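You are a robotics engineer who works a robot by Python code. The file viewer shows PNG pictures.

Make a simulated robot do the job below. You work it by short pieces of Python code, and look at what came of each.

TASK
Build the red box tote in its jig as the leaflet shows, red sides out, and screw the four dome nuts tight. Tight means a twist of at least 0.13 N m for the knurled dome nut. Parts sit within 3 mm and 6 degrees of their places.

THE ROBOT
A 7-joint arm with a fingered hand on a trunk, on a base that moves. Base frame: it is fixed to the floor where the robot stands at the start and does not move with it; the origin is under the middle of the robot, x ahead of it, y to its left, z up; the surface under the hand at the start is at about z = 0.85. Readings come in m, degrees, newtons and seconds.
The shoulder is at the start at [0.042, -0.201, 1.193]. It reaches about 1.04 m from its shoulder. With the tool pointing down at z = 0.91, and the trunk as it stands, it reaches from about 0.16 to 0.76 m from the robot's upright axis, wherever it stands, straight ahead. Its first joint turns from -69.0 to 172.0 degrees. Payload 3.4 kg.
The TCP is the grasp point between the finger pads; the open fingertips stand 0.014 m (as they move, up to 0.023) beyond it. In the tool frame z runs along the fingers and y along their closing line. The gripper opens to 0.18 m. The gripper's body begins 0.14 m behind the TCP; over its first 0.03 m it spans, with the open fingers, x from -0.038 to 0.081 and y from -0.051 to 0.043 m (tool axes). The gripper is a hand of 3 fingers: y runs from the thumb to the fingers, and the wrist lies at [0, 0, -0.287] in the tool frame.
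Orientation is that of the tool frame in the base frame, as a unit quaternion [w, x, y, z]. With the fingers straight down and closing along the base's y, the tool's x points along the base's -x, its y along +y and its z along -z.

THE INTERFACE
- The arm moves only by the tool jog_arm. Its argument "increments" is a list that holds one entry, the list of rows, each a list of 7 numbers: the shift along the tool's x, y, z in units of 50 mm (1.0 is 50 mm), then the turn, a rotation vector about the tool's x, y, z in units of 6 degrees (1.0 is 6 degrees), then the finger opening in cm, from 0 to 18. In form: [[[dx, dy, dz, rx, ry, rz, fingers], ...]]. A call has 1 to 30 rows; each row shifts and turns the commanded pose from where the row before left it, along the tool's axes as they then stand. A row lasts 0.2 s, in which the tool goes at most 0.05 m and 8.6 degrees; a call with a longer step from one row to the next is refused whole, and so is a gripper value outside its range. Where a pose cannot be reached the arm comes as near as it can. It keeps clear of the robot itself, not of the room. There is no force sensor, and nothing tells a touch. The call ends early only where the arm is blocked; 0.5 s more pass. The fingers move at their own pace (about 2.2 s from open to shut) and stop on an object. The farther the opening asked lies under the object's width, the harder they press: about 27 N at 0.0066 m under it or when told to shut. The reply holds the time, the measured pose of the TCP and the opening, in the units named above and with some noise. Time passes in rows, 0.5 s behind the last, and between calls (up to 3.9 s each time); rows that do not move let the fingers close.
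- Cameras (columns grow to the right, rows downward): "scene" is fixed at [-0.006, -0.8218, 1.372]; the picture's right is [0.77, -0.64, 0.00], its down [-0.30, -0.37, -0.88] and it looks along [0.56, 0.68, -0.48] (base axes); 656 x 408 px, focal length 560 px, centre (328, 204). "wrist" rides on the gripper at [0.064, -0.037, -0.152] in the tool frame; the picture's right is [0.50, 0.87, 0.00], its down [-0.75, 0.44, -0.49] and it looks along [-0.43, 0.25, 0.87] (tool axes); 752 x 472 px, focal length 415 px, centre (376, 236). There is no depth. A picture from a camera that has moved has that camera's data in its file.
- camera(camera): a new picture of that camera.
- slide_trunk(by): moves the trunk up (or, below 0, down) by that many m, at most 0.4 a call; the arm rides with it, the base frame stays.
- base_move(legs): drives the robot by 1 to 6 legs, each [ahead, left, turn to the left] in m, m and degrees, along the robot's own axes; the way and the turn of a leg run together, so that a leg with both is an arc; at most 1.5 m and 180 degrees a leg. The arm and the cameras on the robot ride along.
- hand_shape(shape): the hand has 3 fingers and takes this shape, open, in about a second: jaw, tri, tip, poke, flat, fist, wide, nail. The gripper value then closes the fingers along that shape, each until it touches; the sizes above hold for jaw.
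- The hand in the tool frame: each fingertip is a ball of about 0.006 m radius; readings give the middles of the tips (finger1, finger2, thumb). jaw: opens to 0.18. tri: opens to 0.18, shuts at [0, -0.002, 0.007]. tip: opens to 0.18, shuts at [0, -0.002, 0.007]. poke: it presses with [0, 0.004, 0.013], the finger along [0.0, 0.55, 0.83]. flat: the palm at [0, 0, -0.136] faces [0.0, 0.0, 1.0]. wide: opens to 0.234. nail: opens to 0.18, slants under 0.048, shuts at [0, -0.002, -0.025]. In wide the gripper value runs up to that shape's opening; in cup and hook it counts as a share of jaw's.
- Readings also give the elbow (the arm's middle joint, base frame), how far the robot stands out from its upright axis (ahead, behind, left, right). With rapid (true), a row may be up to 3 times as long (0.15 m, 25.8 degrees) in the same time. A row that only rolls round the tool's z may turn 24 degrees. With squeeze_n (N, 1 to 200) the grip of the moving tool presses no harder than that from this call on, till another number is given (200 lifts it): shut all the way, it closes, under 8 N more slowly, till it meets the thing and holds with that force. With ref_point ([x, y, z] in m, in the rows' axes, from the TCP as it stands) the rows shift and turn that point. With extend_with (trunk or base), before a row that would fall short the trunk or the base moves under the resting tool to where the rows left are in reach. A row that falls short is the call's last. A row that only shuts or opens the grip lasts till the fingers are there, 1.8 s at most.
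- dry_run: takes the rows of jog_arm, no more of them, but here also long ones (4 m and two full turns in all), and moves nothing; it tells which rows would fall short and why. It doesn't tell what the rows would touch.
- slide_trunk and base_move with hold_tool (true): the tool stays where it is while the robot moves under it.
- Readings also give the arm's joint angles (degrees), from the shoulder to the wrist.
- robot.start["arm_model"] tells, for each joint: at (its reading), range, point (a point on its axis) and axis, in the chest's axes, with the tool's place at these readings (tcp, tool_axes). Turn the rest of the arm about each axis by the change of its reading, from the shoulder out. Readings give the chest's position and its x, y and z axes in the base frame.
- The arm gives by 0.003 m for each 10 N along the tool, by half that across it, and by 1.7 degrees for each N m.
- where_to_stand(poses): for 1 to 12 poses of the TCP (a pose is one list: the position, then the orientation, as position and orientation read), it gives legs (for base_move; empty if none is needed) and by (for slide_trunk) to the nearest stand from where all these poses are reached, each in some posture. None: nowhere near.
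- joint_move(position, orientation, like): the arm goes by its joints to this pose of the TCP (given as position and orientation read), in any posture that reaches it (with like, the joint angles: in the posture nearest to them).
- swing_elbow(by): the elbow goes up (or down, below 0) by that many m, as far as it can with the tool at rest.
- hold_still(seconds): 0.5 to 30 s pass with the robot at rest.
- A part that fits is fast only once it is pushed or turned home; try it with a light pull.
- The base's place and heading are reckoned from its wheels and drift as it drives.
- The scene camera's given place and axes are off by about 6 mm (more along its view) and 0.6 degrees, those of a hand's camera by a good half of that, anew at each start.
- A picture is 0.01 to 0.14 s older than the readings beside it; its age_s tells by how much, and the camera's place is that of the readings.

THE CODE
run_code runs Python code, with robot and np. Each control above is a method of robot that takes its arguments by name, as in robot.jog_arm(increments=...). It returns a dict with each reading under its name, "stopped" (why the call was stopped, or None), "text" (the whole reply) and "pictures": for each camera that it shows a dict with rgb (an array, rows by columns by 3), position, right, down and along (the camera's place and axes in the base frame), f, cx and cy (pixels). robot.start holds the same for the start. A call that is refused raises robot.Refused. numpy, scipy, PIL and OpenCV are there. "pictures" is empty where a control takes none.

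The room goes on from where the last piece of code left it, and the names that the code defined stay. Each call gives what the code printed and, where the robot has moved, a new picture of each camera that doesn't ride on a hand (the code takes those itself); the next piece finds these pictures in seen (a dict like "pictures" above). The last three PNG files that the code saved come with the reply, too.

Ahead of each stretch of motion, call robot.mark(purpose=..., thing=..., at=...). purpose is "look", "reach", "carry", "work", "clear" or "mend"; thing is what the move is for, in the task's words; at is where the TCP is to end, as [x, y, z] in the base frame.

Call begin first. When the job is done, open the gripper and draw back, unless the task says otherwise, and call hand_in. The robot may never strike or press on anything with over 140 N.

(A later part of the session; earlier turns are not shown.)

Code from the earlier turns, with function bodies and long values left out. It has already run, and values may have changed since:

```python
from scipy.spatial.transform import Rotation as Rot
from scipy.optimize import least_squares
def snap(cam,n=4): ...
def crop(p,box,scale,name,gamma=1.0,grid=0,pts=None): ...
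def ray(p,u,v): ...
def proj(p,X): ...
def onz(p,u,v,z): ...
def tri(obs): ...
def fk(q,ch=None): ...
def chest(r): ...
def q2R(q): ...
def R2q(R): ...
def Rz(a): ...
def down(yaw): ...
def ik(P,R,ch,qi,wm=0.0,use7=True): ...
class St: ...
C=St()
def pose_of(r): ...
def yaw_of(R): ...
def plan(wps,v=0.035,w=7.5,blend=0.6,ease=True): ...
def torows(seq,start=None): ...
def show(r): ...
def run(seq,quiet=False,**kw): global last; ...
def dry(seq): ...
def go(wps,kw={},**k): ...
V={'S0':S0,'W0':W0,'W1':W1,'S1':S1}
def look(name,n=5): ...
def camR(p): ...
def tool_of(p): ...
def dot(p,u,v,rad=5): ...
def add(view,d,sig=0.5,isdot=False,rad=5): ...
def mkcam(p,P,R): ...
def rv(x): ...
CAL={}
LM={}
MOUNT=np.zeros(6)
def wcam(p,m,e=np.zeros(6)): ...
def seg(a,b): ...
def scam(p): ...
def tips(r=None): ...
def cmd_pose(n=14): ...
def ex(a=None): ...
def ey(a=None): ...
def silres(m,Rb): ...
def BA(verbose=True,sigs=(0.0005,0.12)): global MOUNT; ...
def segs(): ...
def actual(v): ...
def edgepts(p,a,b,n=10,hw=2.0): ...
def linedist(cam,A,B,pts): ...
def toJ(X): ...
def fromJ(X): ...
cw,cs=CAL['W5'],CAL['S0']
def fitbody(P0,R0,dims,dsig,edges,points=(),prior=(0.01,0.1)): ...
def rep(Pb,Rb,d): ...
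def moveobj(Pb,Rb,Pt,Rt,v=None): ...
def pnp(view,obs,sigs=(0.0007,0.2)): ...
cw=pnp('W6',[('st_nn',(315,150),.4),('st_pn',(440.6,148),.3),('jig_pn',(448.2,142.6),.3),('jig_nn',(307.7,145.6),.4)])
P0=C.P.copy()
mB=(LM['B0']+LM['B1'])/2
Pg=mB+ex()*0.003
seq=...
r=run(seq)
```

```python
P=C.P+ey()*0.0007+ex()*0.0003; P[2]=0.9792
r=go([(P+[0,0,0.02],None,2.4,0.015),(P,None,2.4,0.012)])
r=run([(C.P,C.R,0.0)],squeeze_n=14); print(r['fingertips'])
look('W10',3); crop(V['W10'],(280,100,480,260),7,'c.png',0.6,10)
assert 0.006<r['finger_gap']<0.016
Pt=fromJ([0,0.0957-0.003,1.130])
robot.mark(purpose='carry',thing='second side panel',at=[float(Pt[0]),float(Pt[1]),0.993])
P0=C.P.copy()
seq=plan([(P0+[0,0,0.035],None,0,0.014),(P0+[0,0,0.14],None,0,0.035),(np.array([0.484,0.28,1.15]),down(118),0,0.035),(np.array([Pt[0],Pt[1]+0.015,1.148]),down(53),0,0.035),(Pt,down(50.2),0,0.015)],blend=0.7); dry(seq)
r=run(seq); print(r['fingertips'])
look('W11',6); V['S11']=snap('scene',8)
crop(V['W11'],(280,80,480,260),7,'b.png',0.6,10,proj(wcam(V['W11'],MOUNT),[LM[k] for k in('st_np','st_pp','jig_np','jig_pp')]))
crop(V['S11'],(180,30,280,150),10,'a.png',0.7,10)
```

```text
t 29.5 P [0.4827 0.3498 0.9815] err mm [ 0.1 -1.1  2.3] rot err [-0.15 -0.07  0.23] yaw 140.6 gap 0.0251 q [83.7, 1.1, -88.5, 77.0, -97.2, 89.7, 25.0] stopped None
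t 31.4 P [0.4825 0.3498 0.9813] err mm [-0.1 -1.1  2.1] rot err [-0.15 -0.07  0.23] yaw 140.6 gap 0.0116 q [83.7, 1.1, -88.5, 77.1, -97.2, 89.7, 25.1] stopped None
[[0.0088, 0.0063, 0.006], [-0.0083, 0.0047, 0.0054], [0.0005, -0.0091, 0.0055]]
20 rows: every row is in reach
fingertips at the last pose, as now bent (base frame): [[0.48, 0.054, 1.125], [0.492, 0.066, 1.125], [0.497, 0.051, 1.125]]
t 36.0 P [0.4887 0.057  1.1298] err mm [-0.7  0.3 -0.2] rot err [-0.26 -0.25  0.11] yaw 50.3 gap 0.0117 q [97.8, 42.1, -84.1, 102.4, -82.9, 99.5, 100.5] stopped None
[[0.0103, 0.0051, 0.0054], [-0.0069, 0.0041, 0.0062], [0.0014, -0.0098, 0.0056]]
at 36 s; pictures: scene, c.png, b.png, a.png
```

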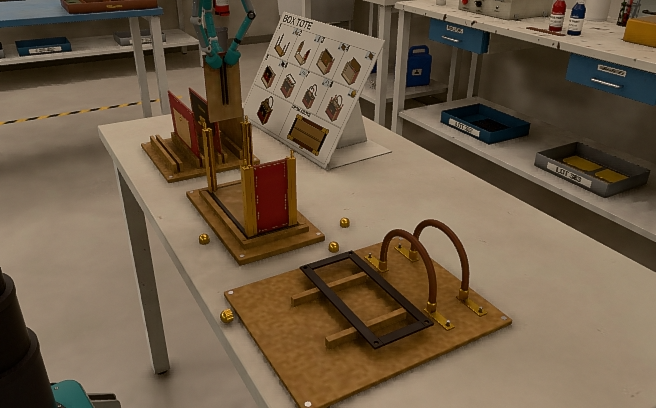

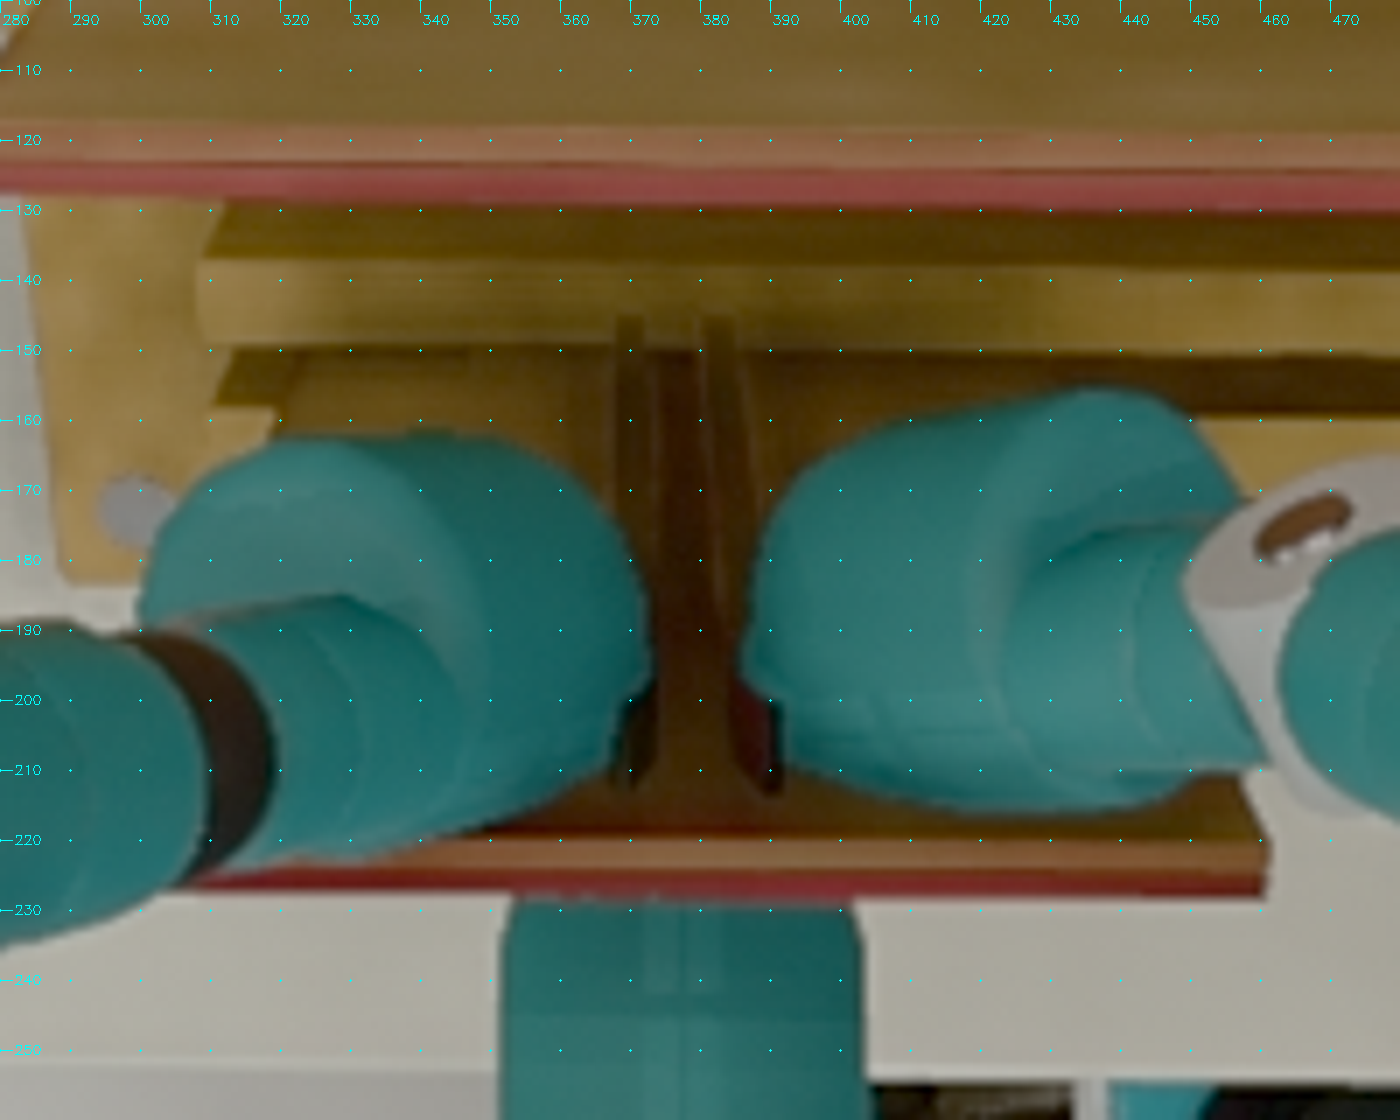

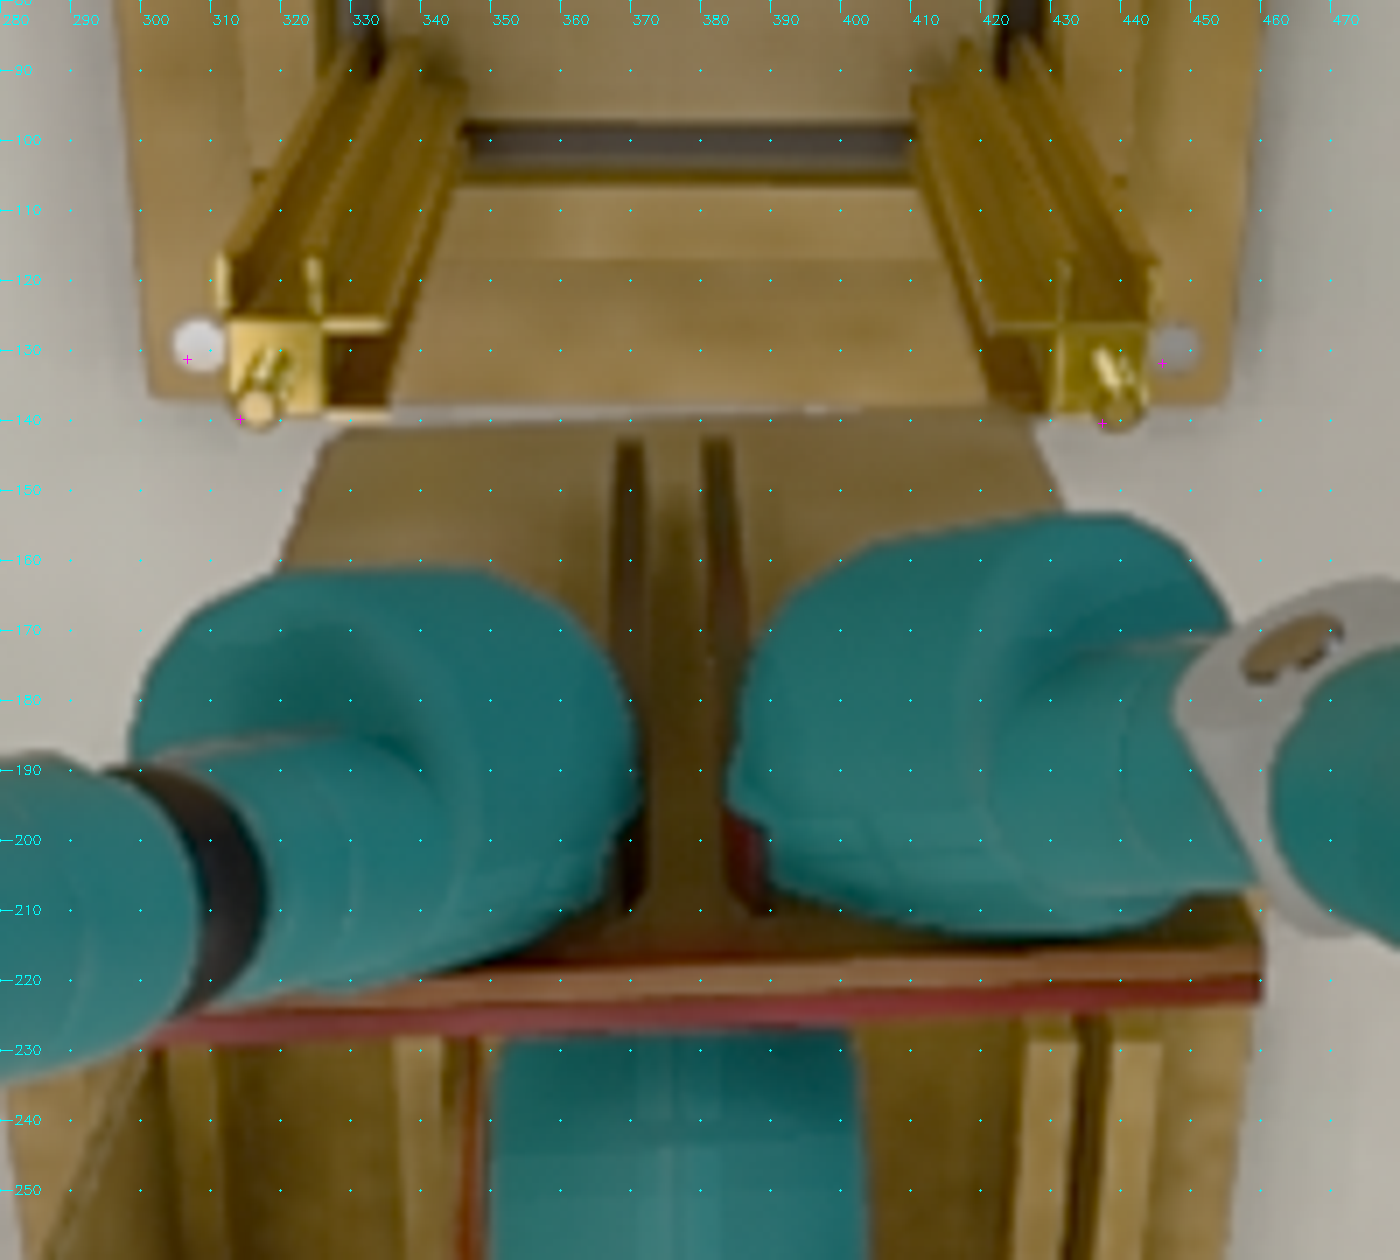

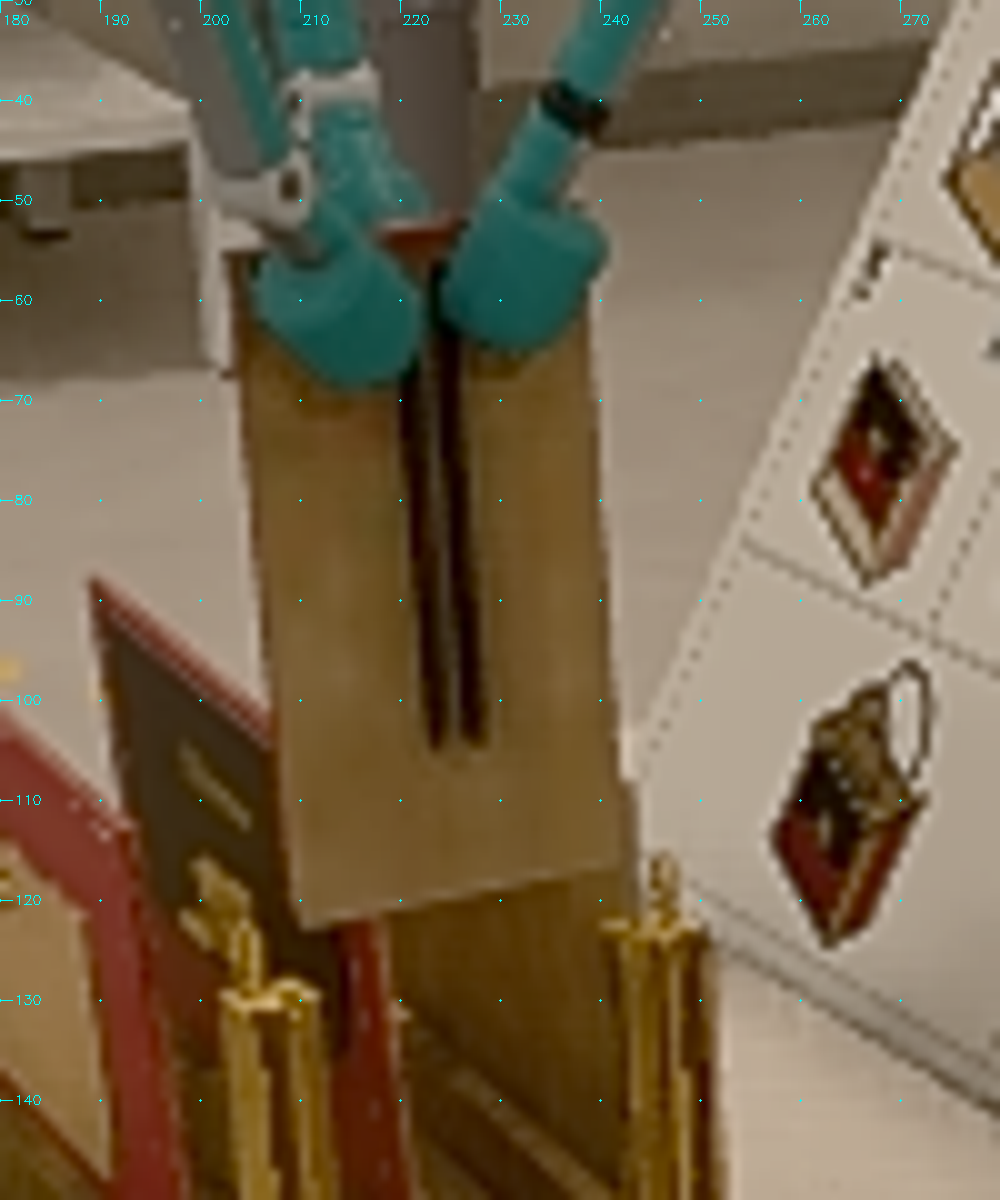

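```python
add('W11',dict(jig_pp=(308.3,129),st_pp=(316.8,138.3)),0.25); add('W11',dict(jig_np=(447.8,129.6),st_np=(439.2,138.6)),0.4)
add('W9',dict(rack_nn=(576.3,157.3),jig_np=(703.5,140.3)),0.2,True,7); add('W9',dict(K1=(290.4,101.2)),0.4)
BA(verbose=False); segs()
JC=(LM['st_nn']+LM['st_pp'])/2; YJ=np.degrees(np.arctan2(-(LM['st_np']-LM['st_nn'])[0],(LM['st_np']-LM['st_nn'])[1])); print(JC,YJ)
cw,cs=CAL['W11'],CAL['S0'];W=V['W11'];S=V['S11']
print([np.round(toJ(onz(cw,u,v,0.9972))*1000,1) for u,v in[(335.3,126.3),(335.5,139.3),(421.3,126.5),(421,139)]])
edges=[(cw,(-1,1,0),(1,1,0),edgepts(W,(338,141.2),(415,138.9),hw=1.2),.3),
(cw,(-1,1,0),(-1,1,1),edgepts(W,(325.5,146),(320.5,159),4),.3),
(cw,(1,1,0),(1,1,1),edgepts(W,(428,142),(431.8,151),3),.3),
(cw,(-1,-1,1),(1,-1,1),edgepts(W,(312,229),(455,223.3)),.3),
(cs,(-1,1,0),(1,1,0),edgepts(S,(214,122.3),(239,117.2)),.3),
(cs,(1,-1,0),(1,-1,1),edgepts(S,(204,70),(206.7,97)),.3),
(cs,(-1,1,0),(-1,1,1),edgepts(S,(239.5,64),(242,104)),.3)]
pts=[(cw,(1,-1,1),(460.2,223),.5),(cw,(1,1,1),(460.3,214.7),.6),(cs,(1,0,1),(202.7,55.2),.7)]
Pb,Rb,dm=fitbody(fromJ([0,0.098,1.01]),Rz(YJ+180),(0.034,0.002,0.124),(.003,.0003,.003),edges,pts)
print('bottom',toJ(Pb)*1000,'top',toJ(Pb+Rb[:,2]*dm[2])*1000,np.degrees(Rot.from_matrix(Rb@Rz(YJ+180).T).as_rotvec())@Rz(YJ))
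Pa,Ra=actual('W11');print('tcp',toJ(Pa)*1000,(Pa-C.P)*1000,np.degrees(Rot.from_matrix(Ra@C.R.T).as_rotvec()))
```

```text
cost 53.8 mount mm [ 1.6939 -1.3527 -0.3147] deg [ 0.0259 -0.0995  0.1267] sd [0.4159 0.3224 0.8774] [0.0741 0.0814 0.1022] Rb 0.006390543725856795 [-0.3  1.4 -0.4 -0.2  0.2  0.6 -0.2 -0.7  1.1 -0.2  0.4 -0.1]
A0 A1 len 0.0702 yaw -9.29 mid [0.4616 0.249  0.9836]
B0 B1 len 0.0699 yaw -9.60 mid [0.4795 0.3512 0.9829]
K0 K1 len 0.1795 yaw -9.97 mid [0.5105 0.2932 0.9829]
F0 F1 len 0.1795 yaw -10.02 mid [0.5594 0.2844 0.9829]
D0 D1 len 0.1863 yaw -10.08 mid [0.6179 0.2749 0.9744]
st_nn st_np len 0.1916 yaw -9.89 mid [ 0.433  -0.0278  1.0109]
st_nn st_pn len 0.0816 yaw -99.90 mid [ 0.4567 -0.1291  1.0109]
jig_nn jig_np len 0.2613 yaw -9.92 mid [ 0.403  -0.0226  0.8607]
jig_nn jig_pn len 0.1422 yaw -99.93 mid [ 0.4506 -0.1636  0.8607]
rack_nn rack_np len 0.2131 yaw -9.95 mid [0.4451 0.3056 0.8586]
board_nn board_np len 0.2442 yaw -9.86 mid [ 0.2969 -0.3395  0.8587]
[ 0.4732 -0.0348  1.0109] -9.892864265592921
[array([ 29.4,  91.5, 997.2]), array([ 29.7, 100.6, 997.2]), array([-29.7,  91.4, 997.2]), array([-30. , 100.1, 997.2])]
res [0.01, -0.03, 0.0, 0.1, -0.01, -0.0, 0.1] [[-0.2, 0.6], [0.2, -0.0], [0.0, 0.1]]
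sd [0.1444 0.2505 0.467 ] [0.2526 0.125  0.2587] dims [ 32.9911   1.9587 125.1739]
bottom [   1.1585   98.9255 1009.717 ] top [  -0.1027   93.7985 1134.7795] [ 2.3339 -0.6307  2.604 ]
tcp [   0.0533   92.562  1129.9374] [-0.2677 -0.2972 -0.0626] [-0.0118 -0.2836  0.1984]
at 36 s; pictures: none, as the robot has not moved
```

```python
P1,R1=moveobj(Pb,Rb,fromJ([0,0.0958,1.0005]),Rz(YJ+180),'W11')
r=go([(P1+[0,0,0.004],R1,0,0.008),(P1,R1,0,0.006)],blend=0.5)
look('W12',6)
crop(V['W12'],(290,110,470,240),8,'b.png',0.6,10)
```

```text
t 36.9 P [0.4909 0.0588 1.1215] err mm [1.2 0.3 0.6] rot err [ 0.26 -0.15  0.31] yaw 47.9 gap 0.0118 q [97.6, 40.5, -85.2, 101.1, -83.4, 100.4, 103.3] stopped None
at 37 s; pictures: scene, b.png
```

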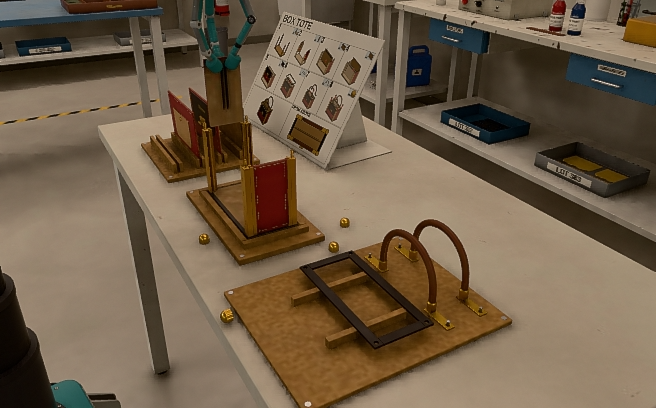

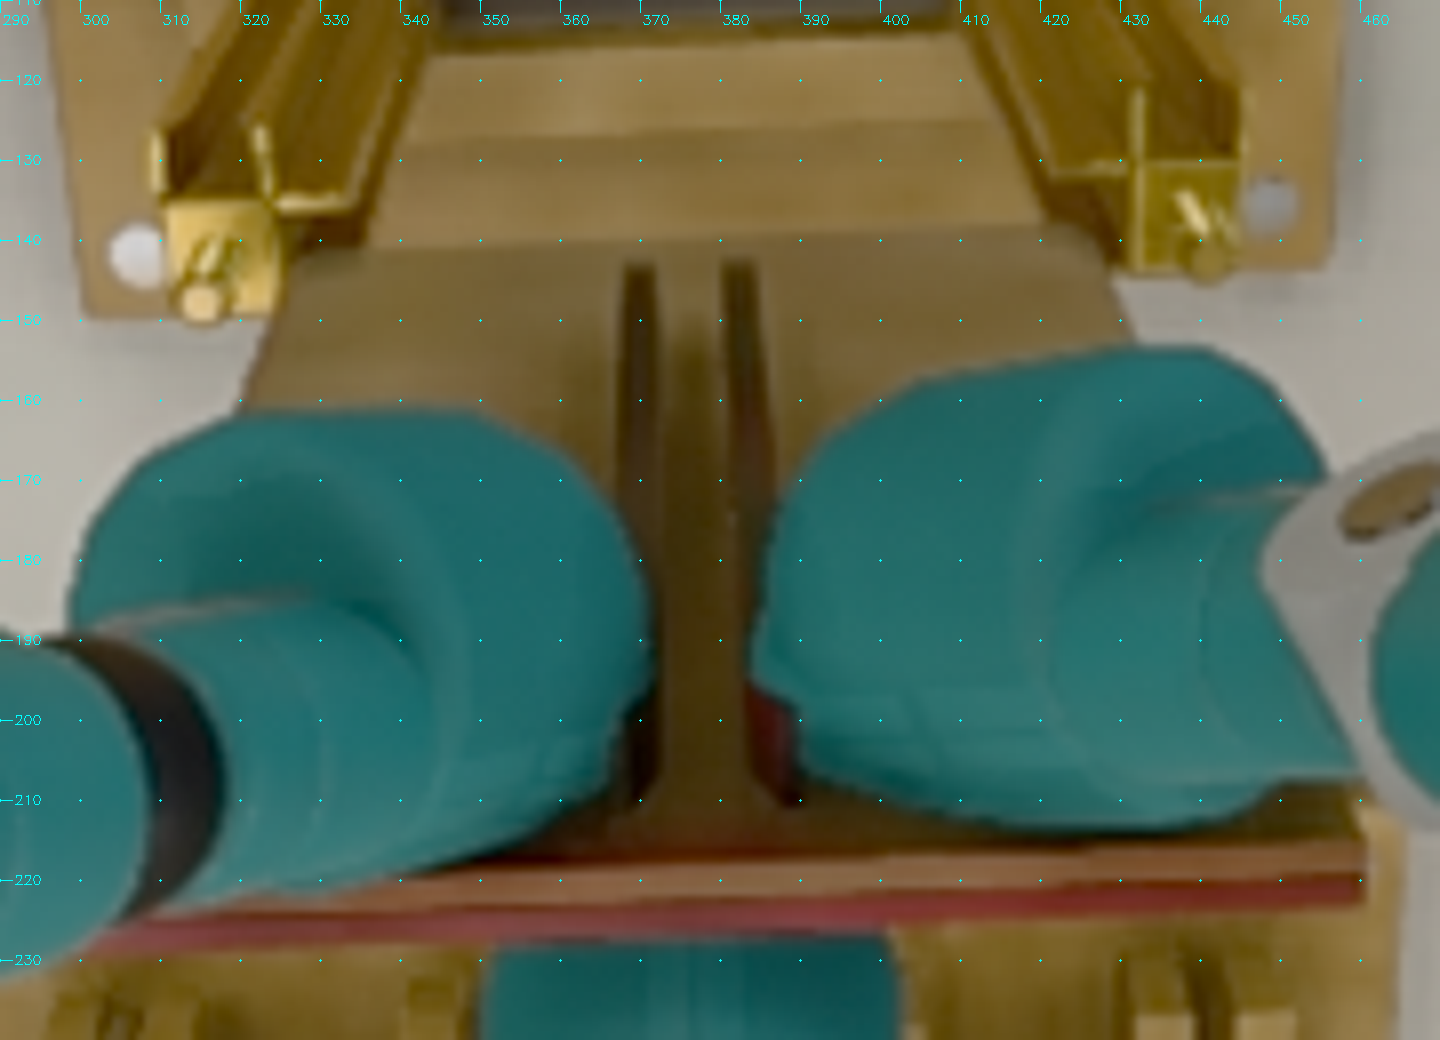

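```python
P0=C.P-ex()*0.001-ey()*0.0008
v0=edgepts(V['W12'],(400,225.2),(450,223.4))[:,1].mean()
r=go([(P0+[0,0,-0.001],None,0,0.004),(P0+[0,0,-0.016],None,0,0.006)],blend=0.4)
look('W13',2); v1=edgepts(V['W13'],(400,225.2),(450,223.4),hw=4)[:,1].mean(); print(v0,v1)
assert abs(v1-v0)<1.2 and r['position'][2]-C.P[2]<0.0035
P1=P0.copy();P1[2]=0.992
r=go([(P1+[0,0,0.015],None,0,0.022),(P1,None,0,0.006)],blend=0.5); print(r['fingertips'])
look('W14',3); crop(V['W14'],(260,100,500,260),6,'b.png',0.6,10); V['S14']=snap('scene',6); crop(V['S14'],(180,100,320,250),8,'c.png',0.7,10)
```

```text
t 38.2 P [0.4887 0.0577 1.1048] err mm [ 0.1 -0.2 -0.1] rot err [ 0.15 -0.46  0.31] yaw 47.9 gap 0.0109 q [96.2, 41.0, -85.7, 102.1, -84.7, 99.0, 103.6] stopped None
224.63379892401773 222.405937101601
Traceback (most recent call last):
  File "code28", line 6, in <module>
    assert abs(v1-v0)<1.2 and r['position'][2]-C.P[2]<0.0035
           ^^^^^^^^^^^^^^^^^^^^^^^^^^^^^^^^^^^^^^^^^^^^^^^^^
AssertionError
at 38 s; pictures: scene
```

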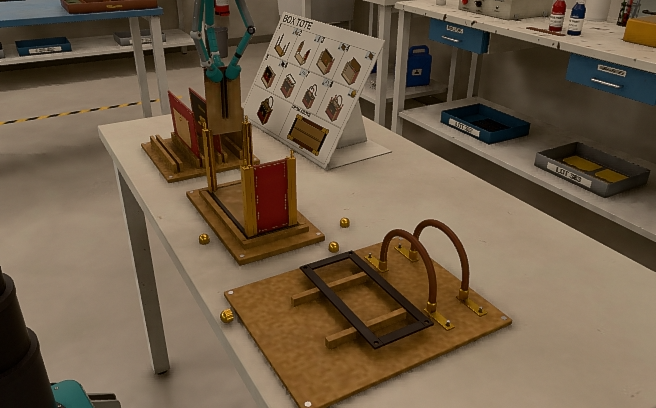

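```python
crop(V['W13'],(290,110,470,240),8,'b.png',0.6,10)
```

```text
at 38 s; pictures: b.png
```

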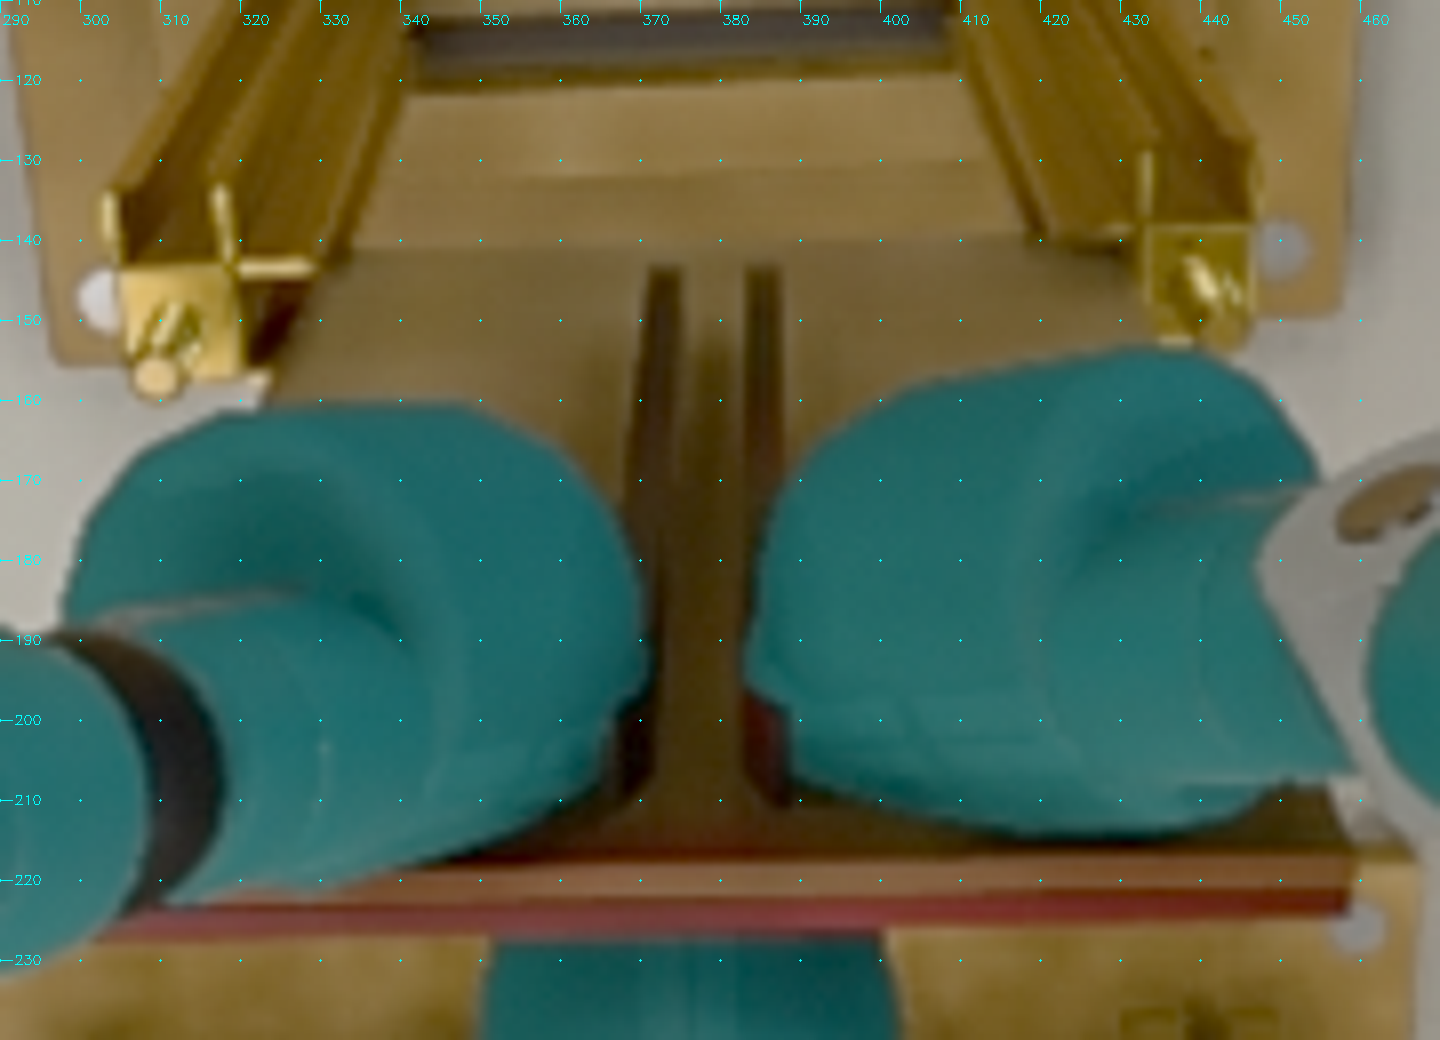

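```python
P1=C.P+ex()*0.001;P1[2]=0.9915
r=go([(P1+[0,0,0.015],None,0,0.022),(P1,None,0,0.006)],blend=0.5); print(r['fingertips'])
look('W14',3); crop(V['W14'],(260,100,500,260),6,'b.png',0.6,10); V['S14']=snap('scene',6); crop(V['S14'],(180,100,320,250),8,'c.png',0.7,10)
```

```text
t 40.2 P [0.4904 0.058  0.9936] err mm [0.8 0.3 2.1] rot err [ 0.16 -0.2   0.31] yaw 47.9 gap 0.0113 q [86.1, 41.4, -90.3, 102.6, -94.4, 89.8, 103.3] stopped None
[[0.0089, 0.0037, 0.0055], [-0.0088, 0.0032, 0.0062], [-0.0005, -0.0098, 0.0066]]
at 40 s; pictures: scene, b.png, c.png
```

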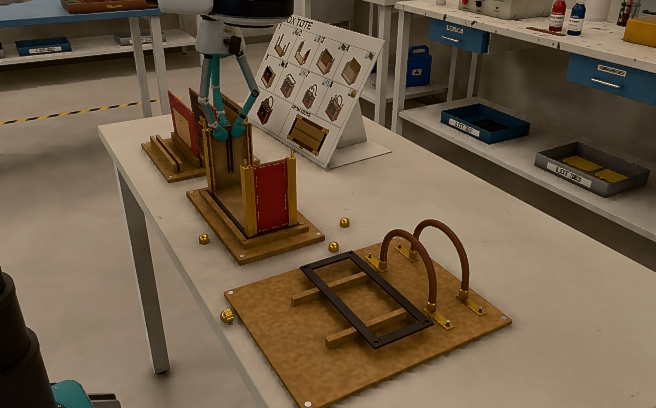

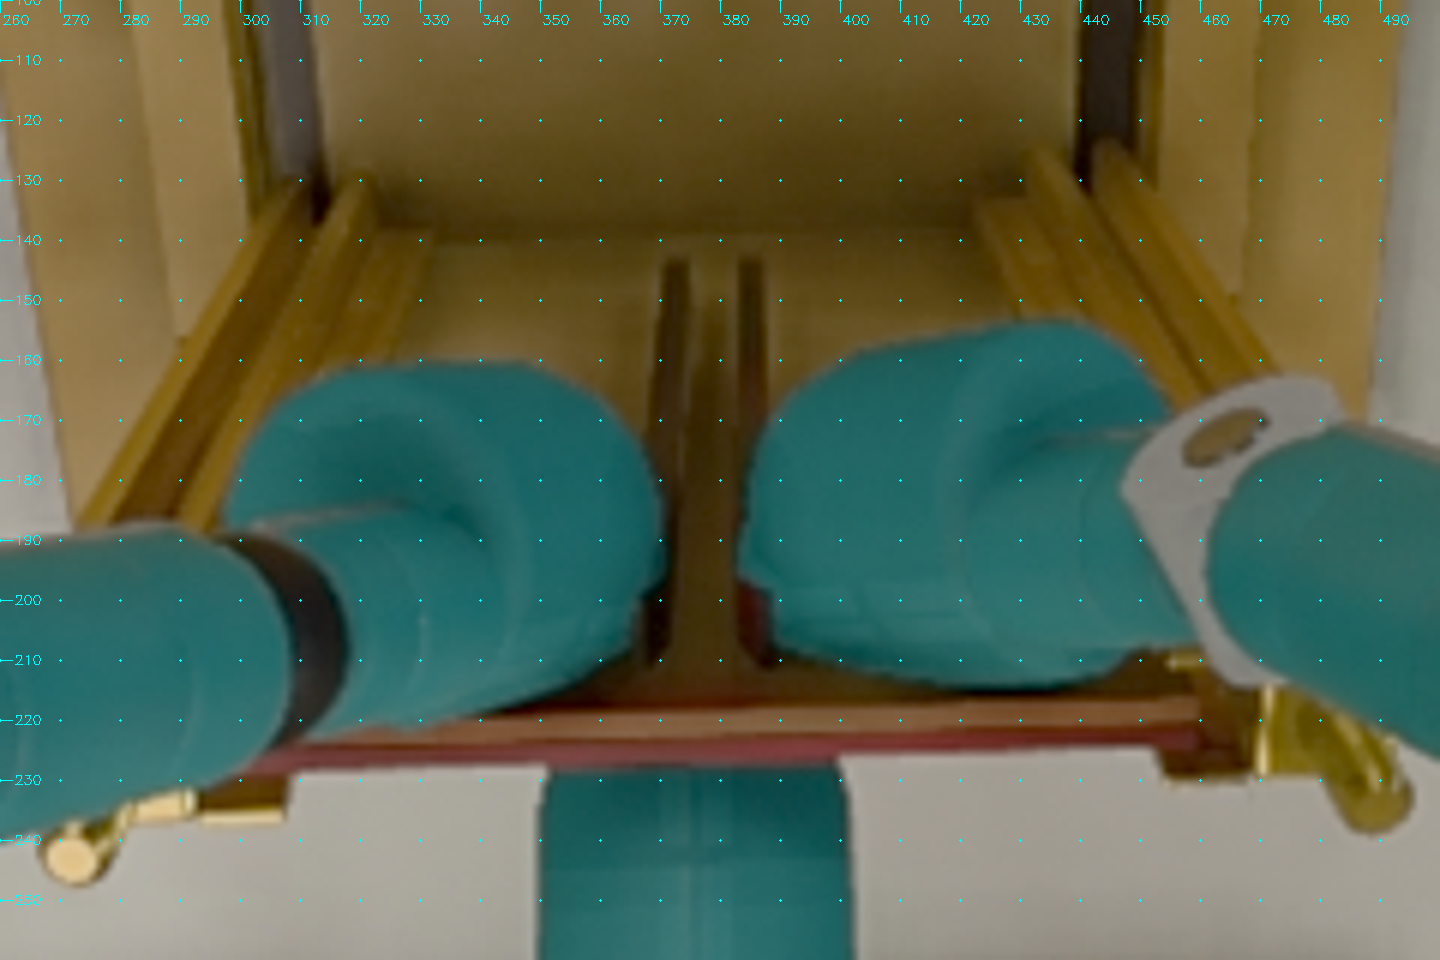

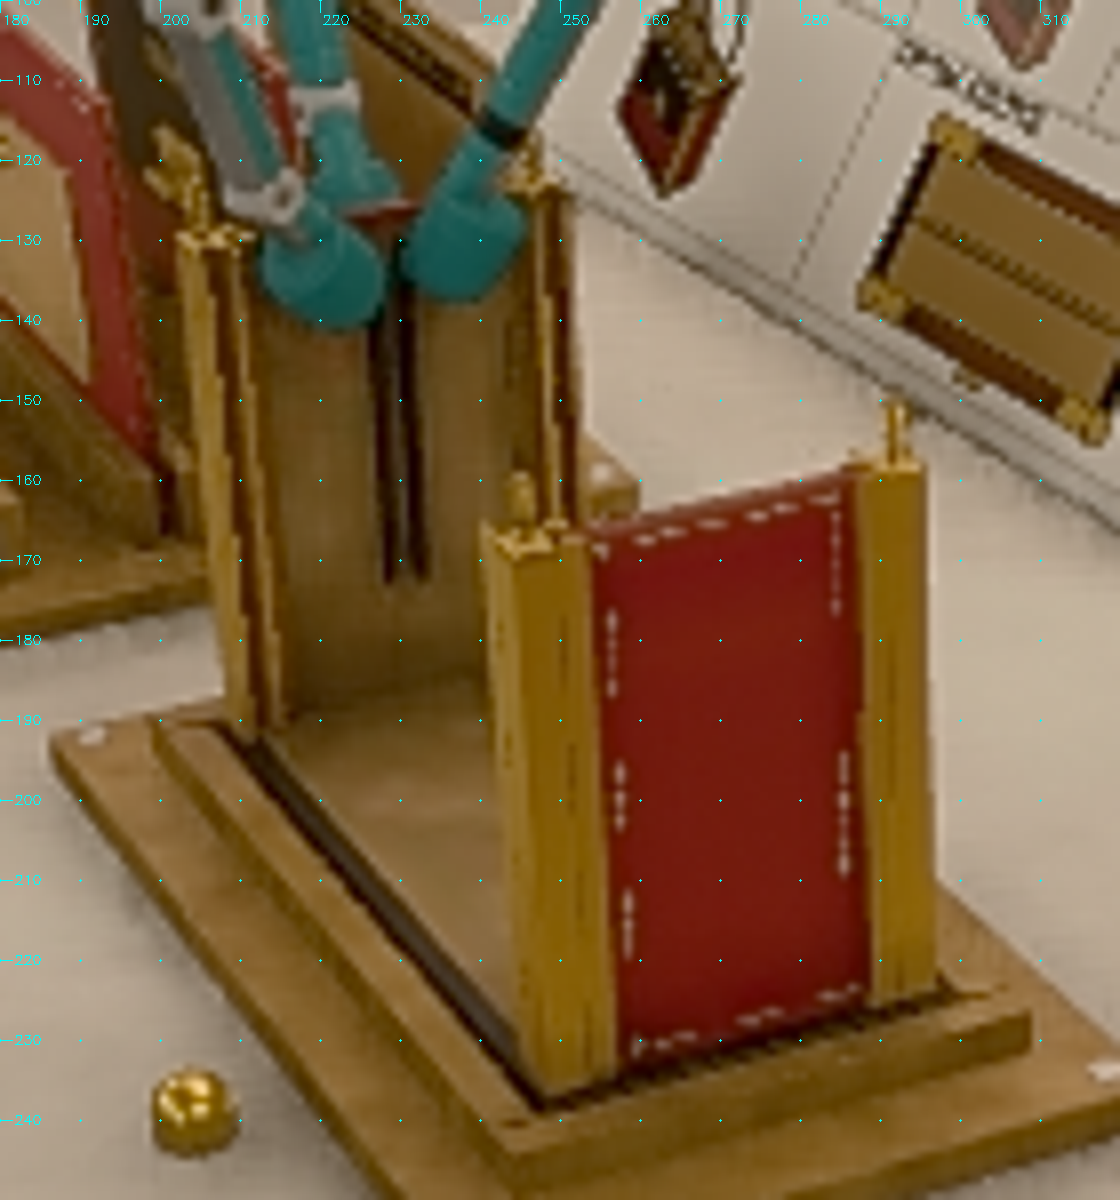

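```python
P0=C.P.copy()
robot.mark(purpose='clear',thing='second side panel',at=[float(P0[0]),float(P0[1]),1.04])
r=run([(P0+[0,0,0.0005],C.R,1.9)]); print(r['fingertips'])
mD=(LM['D0']+LM['D1'])/2
Pg=mD+ex()*0.0024; Pg[2]=1.012
robot.mark(purpose='reach',thing='divider',at=[float(Pg[0]),float(Pg[1]),0.967])
seq=plan([(P0+[0,0,0.03],None,1.9,0.014),(P0+[0.01,0.02,0.06],down(56),2.4,0.03),(Pg+[-0.01,-0.02,0.035],down(135),2.4,0.04),(Pg,down(140.0),2.4,0.02)],blend=0.6); dry(seq)
r=run(seq)
look('W15',5); crop(V['W15'],(0,0,752,472),2,'a.png',0.7,50,proj(wcam(V['W15'],MOUNT),[LM[k] for k in('D0','D1','F0','F1','K0','K1','rack_pn','st_pp','st_np')]))
```

```text
t 41.6 P [0.4899 0.0581 0.9934] err mm [0.3 0.4 1.4] rot err [ 0.16 -0.2   0.31] yaw 47.9 gap 0.0173 q [86.1, 41.4, -90.3, 102.7, -94.4, 89.8, 103.4] stopped None
[[0.0133, 0.0081, 0.0068], [-0.0132, 0.0071, 0.0074], [0.0, -0.0148, 0.0083]]
18 rows: every row is in reach
fingertips at the last pose, as now bent (base frame): [[0.626, 0.261, 1.006], [0.606, 0.278, 1.006], [0.63, 0.287, 1.005]]
t 45.8 P [0.6217 0.2747 1.0142] err mm [1.5 0.2 2.2] rot err [ 0.07 -0.15  0.12] yaw 140.1 gap 0.0231 q [88.8, 4.9, -88.4, 57.6, -92.5, 90.1, 2.4] stopped None
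at 46 s; pictures: scene, a.png
```

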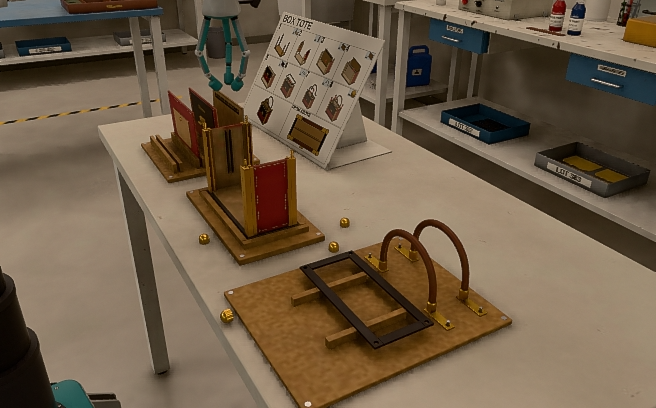

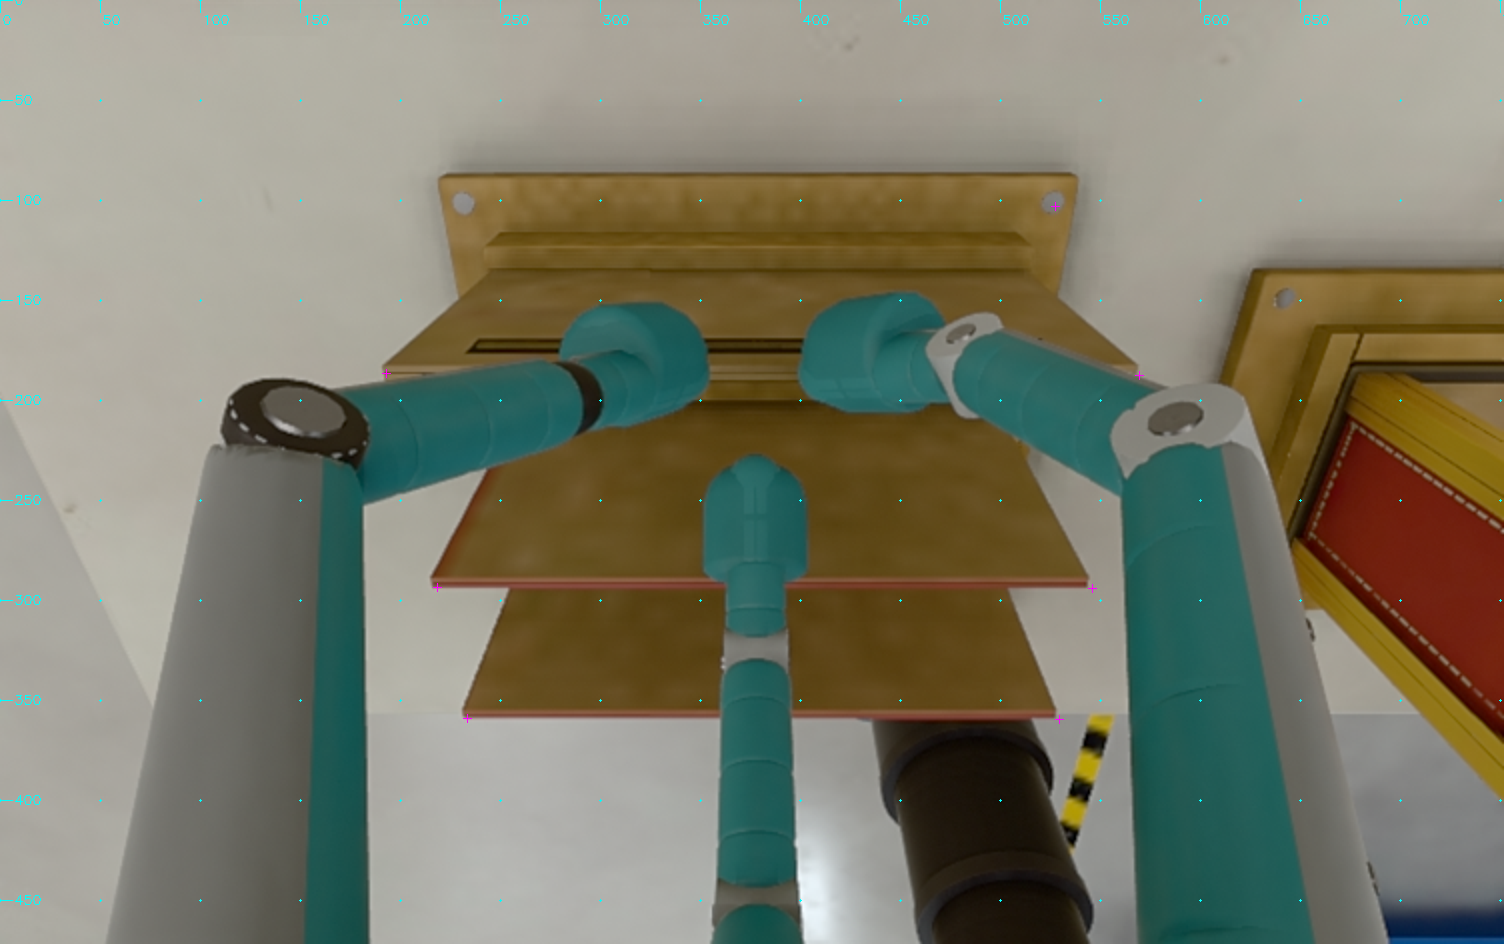

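```python
add('W15',dict(rack_pn=(526.3,101),rack_pp=(231.5,101.5),jig_pp=(642.3,149.3)),0.2,True,7)
add('W15',dict(F1=(216,291),F0=(544,291),K1=(231.6,356.3),K0=(527.8,356.8)),0.4); add('W15',dict(D1=(191.5,186)),0.6)
BA(verbose=False)
JC=(LM['st_nn']+LM['st_pp'])/2; YJ=np.degrees(np.arctan2(-(LM['st_np']-LM['st_nn'])[0],(LM['st_np']-LM['st_nn'])[1])); print(JC,YJ); segs()
Pa,Ra=actual('W15'); cw=CAL['W15']; zt=LM['D0'][2]
mD=(onz(cw,191.3,183,zt)+onz(cw,569.3,183.3,zt))/2-ex()*0.002; print(mD,Pa,C.P)
P=C.P+(mD+ex()*0.0024-Pa); P[2]=zt-0.0095
r=go([(P+[0,0,0.022],None,2.4,0.015),(P,None,2.4,0.012)])
r=run([(C.P,C.R,0.0)],squeeze_n=20); print(r['fingertips'])
look('W16',3); crop(V['W16'],(100,100,660,260),2.5,'c.png',0.6,20)
```

```text
cost 63.2 mount mm [ 1.6782 -1.2878 -0.2976] deg [ 0.0351 -0.1038  0.0789] sd [0.3948 0.2901 0.8767] [0.0649 0.0708 0.0906] Rb 0.006394539463684143 [-0.4  1.3 -0.4 -0.2  0.1  0.6 -0.2 -0.8  1.2 -0.3  0.4 -0.1]
[ 0.4733 -0.035   1.0103] -9.845051948740833
A0 A1 len 0.0703 yaw -9.23 mid [0.4615 0.2492 0.9827]
B0 B1 len 0.0702 yaw -9.54 mid [0.4794 0.3519 0.9816]
K0 K1 len 0.1803 yaw -9.92 mid [0.5106 0.2937 0.9816]
F0 F1 len 0.1804 yaw -9.89 mid [0.5596 0.2851 0.9817]
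D0 D1 len 0.1867 yaw -9.95 mid [0.6178 0.2752 0.9739]
st_nn st_np len 0.1919 yaw -9.85 mid [ 0.433  -0.028   1.0103]
st_nn st_pn len 0.0817 yaw -99.85 mid [ 0.4569 -0.1296  1.0103]
jig_nn jig_np len 0.2617 yaw -9.88 mid [ 0.4031 -0.023   0.8598]
jig_nn jig_pn len 0.1425 yaw -99.89 mid [ 0.4509 -0.1642  0.8598]
rack_nn rack_np len 0.2129 yaw -9.89 mid [0.4449 0.3055 0.8577]
board_nn board_np len 0.2445 yaw -9.81 mid [ 0.297  -0.3406  0.8582]
[0.6171 0.2751 0.9739] [0.6215 0.2755 1.0132] [0.6202 0.2745 1.012 ]
t 47.3 P [0.6189 0.2754 0.9663] err mm [0.7 1.7 1.9] rot err [ 0.07 -0.15  0.12] yaw 140.1 gap 0.0231 q [85.4, 4.9, -90.1, 57.6, -94.4, 86.6, 2.6] stopped None
t 48.7 P [0.6194 0.275  0.9658] err mm [1.2 1.3 1.4] rot err [ 0.07 -0.15  0.12] yaw 140.1 gap 0.0024 q [85.3, 4.9, -90.1, 57.6, -94.4, 86.5, 2.6] stopped None
[[0.0041, 0.0018, 0.0062], [-0.0074, 0.0049, 0.0066], [-0.0008, -0.0051, 0.0053]]
at 49 s; pictures: scene, c.png
```

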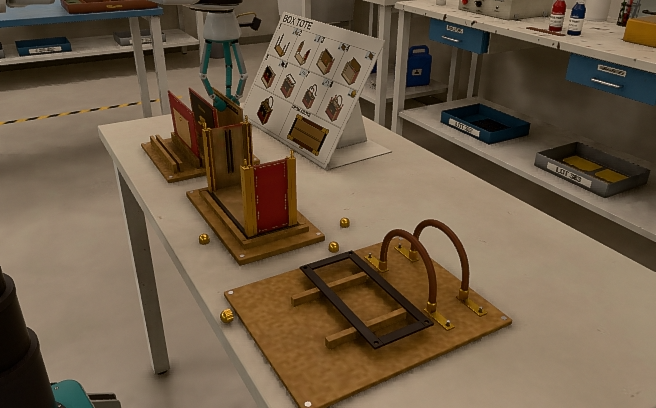

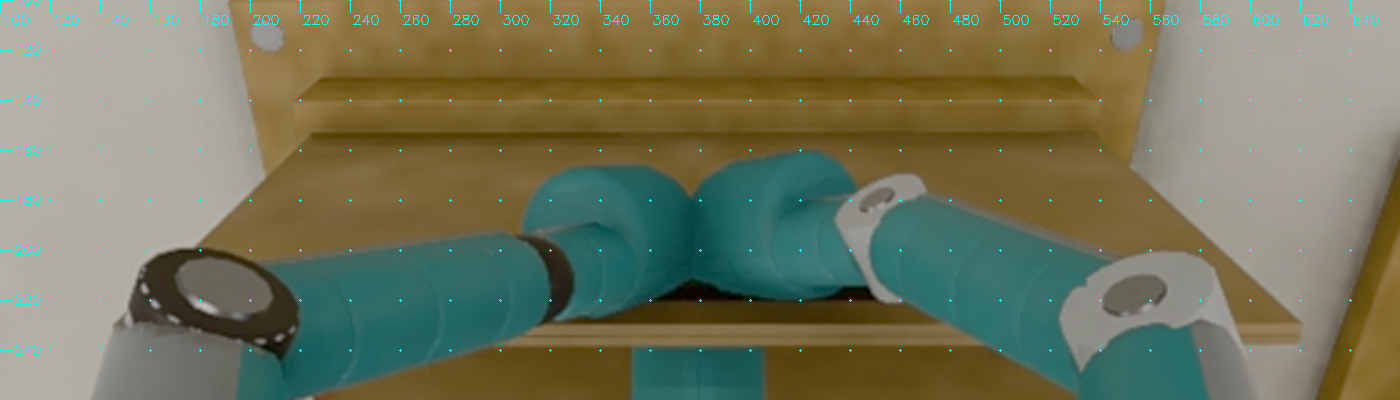

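```python
Pt=fromJ([0.001,0,1.120])
robot.mark(purpose='carry',thing='divider',at=[float(Pt[0]),float(Pt[1]),0.981])
P0=C.P.copy()
seq=plan([(P0+[0,0,0.035],None,0,0.014),(P0+[0,0,0.145],None,0,0.035),(np.array([0.595,0.225,1.142]),None,0,0.035),(np.array([Pt[0]+0.003,Pt[1]+0.006,1.14]),down(140.15),0,0.035),(Pt,down(140.15),0,0.015)],blend=0.7); dry(seq)
r=run(seq); print(r['fingertips'])
look('W17',6); V['S17']=snap('scene',8)
crop(V['W17'],(0,0,752,472),2,'a.png',0.7,50,proj(wcam(V['W17'],MOUNT),[LM[k] for k in('st_np','st_pp','jig_np','jig_pp','st_nn','st_pn','jig_nn','jig_pn')]))
crop(V['S17'],(190,40,320,190),8,'c.png',0.7,10)
```

```text
19 rows: every row is in reach
fingertips at the last pose, as now bent (base frame): [[0.477, -0.039, 1.115], [0.467, -0.034, 1.114], [0.479, -0.031, 1.115]]
t 53.1 P [ 0.4748 -0.0353  1.1219] err mm [ 0.5 -0.1  1.9] rot err [ 0.    0.   -0.03] yaw 140.1 gap 0.0025 q [95.0, 55.3, -80.8, 106.7, -84.1, 101.8, 1.9] stopped None
[[0.0041, 0.0018, 0.0062], [-0.0074, 0.0049, 0.0066], [0.0, -0.0038, 0.0064]]
at 53 s; pictures: scene, a.png, c.png
```

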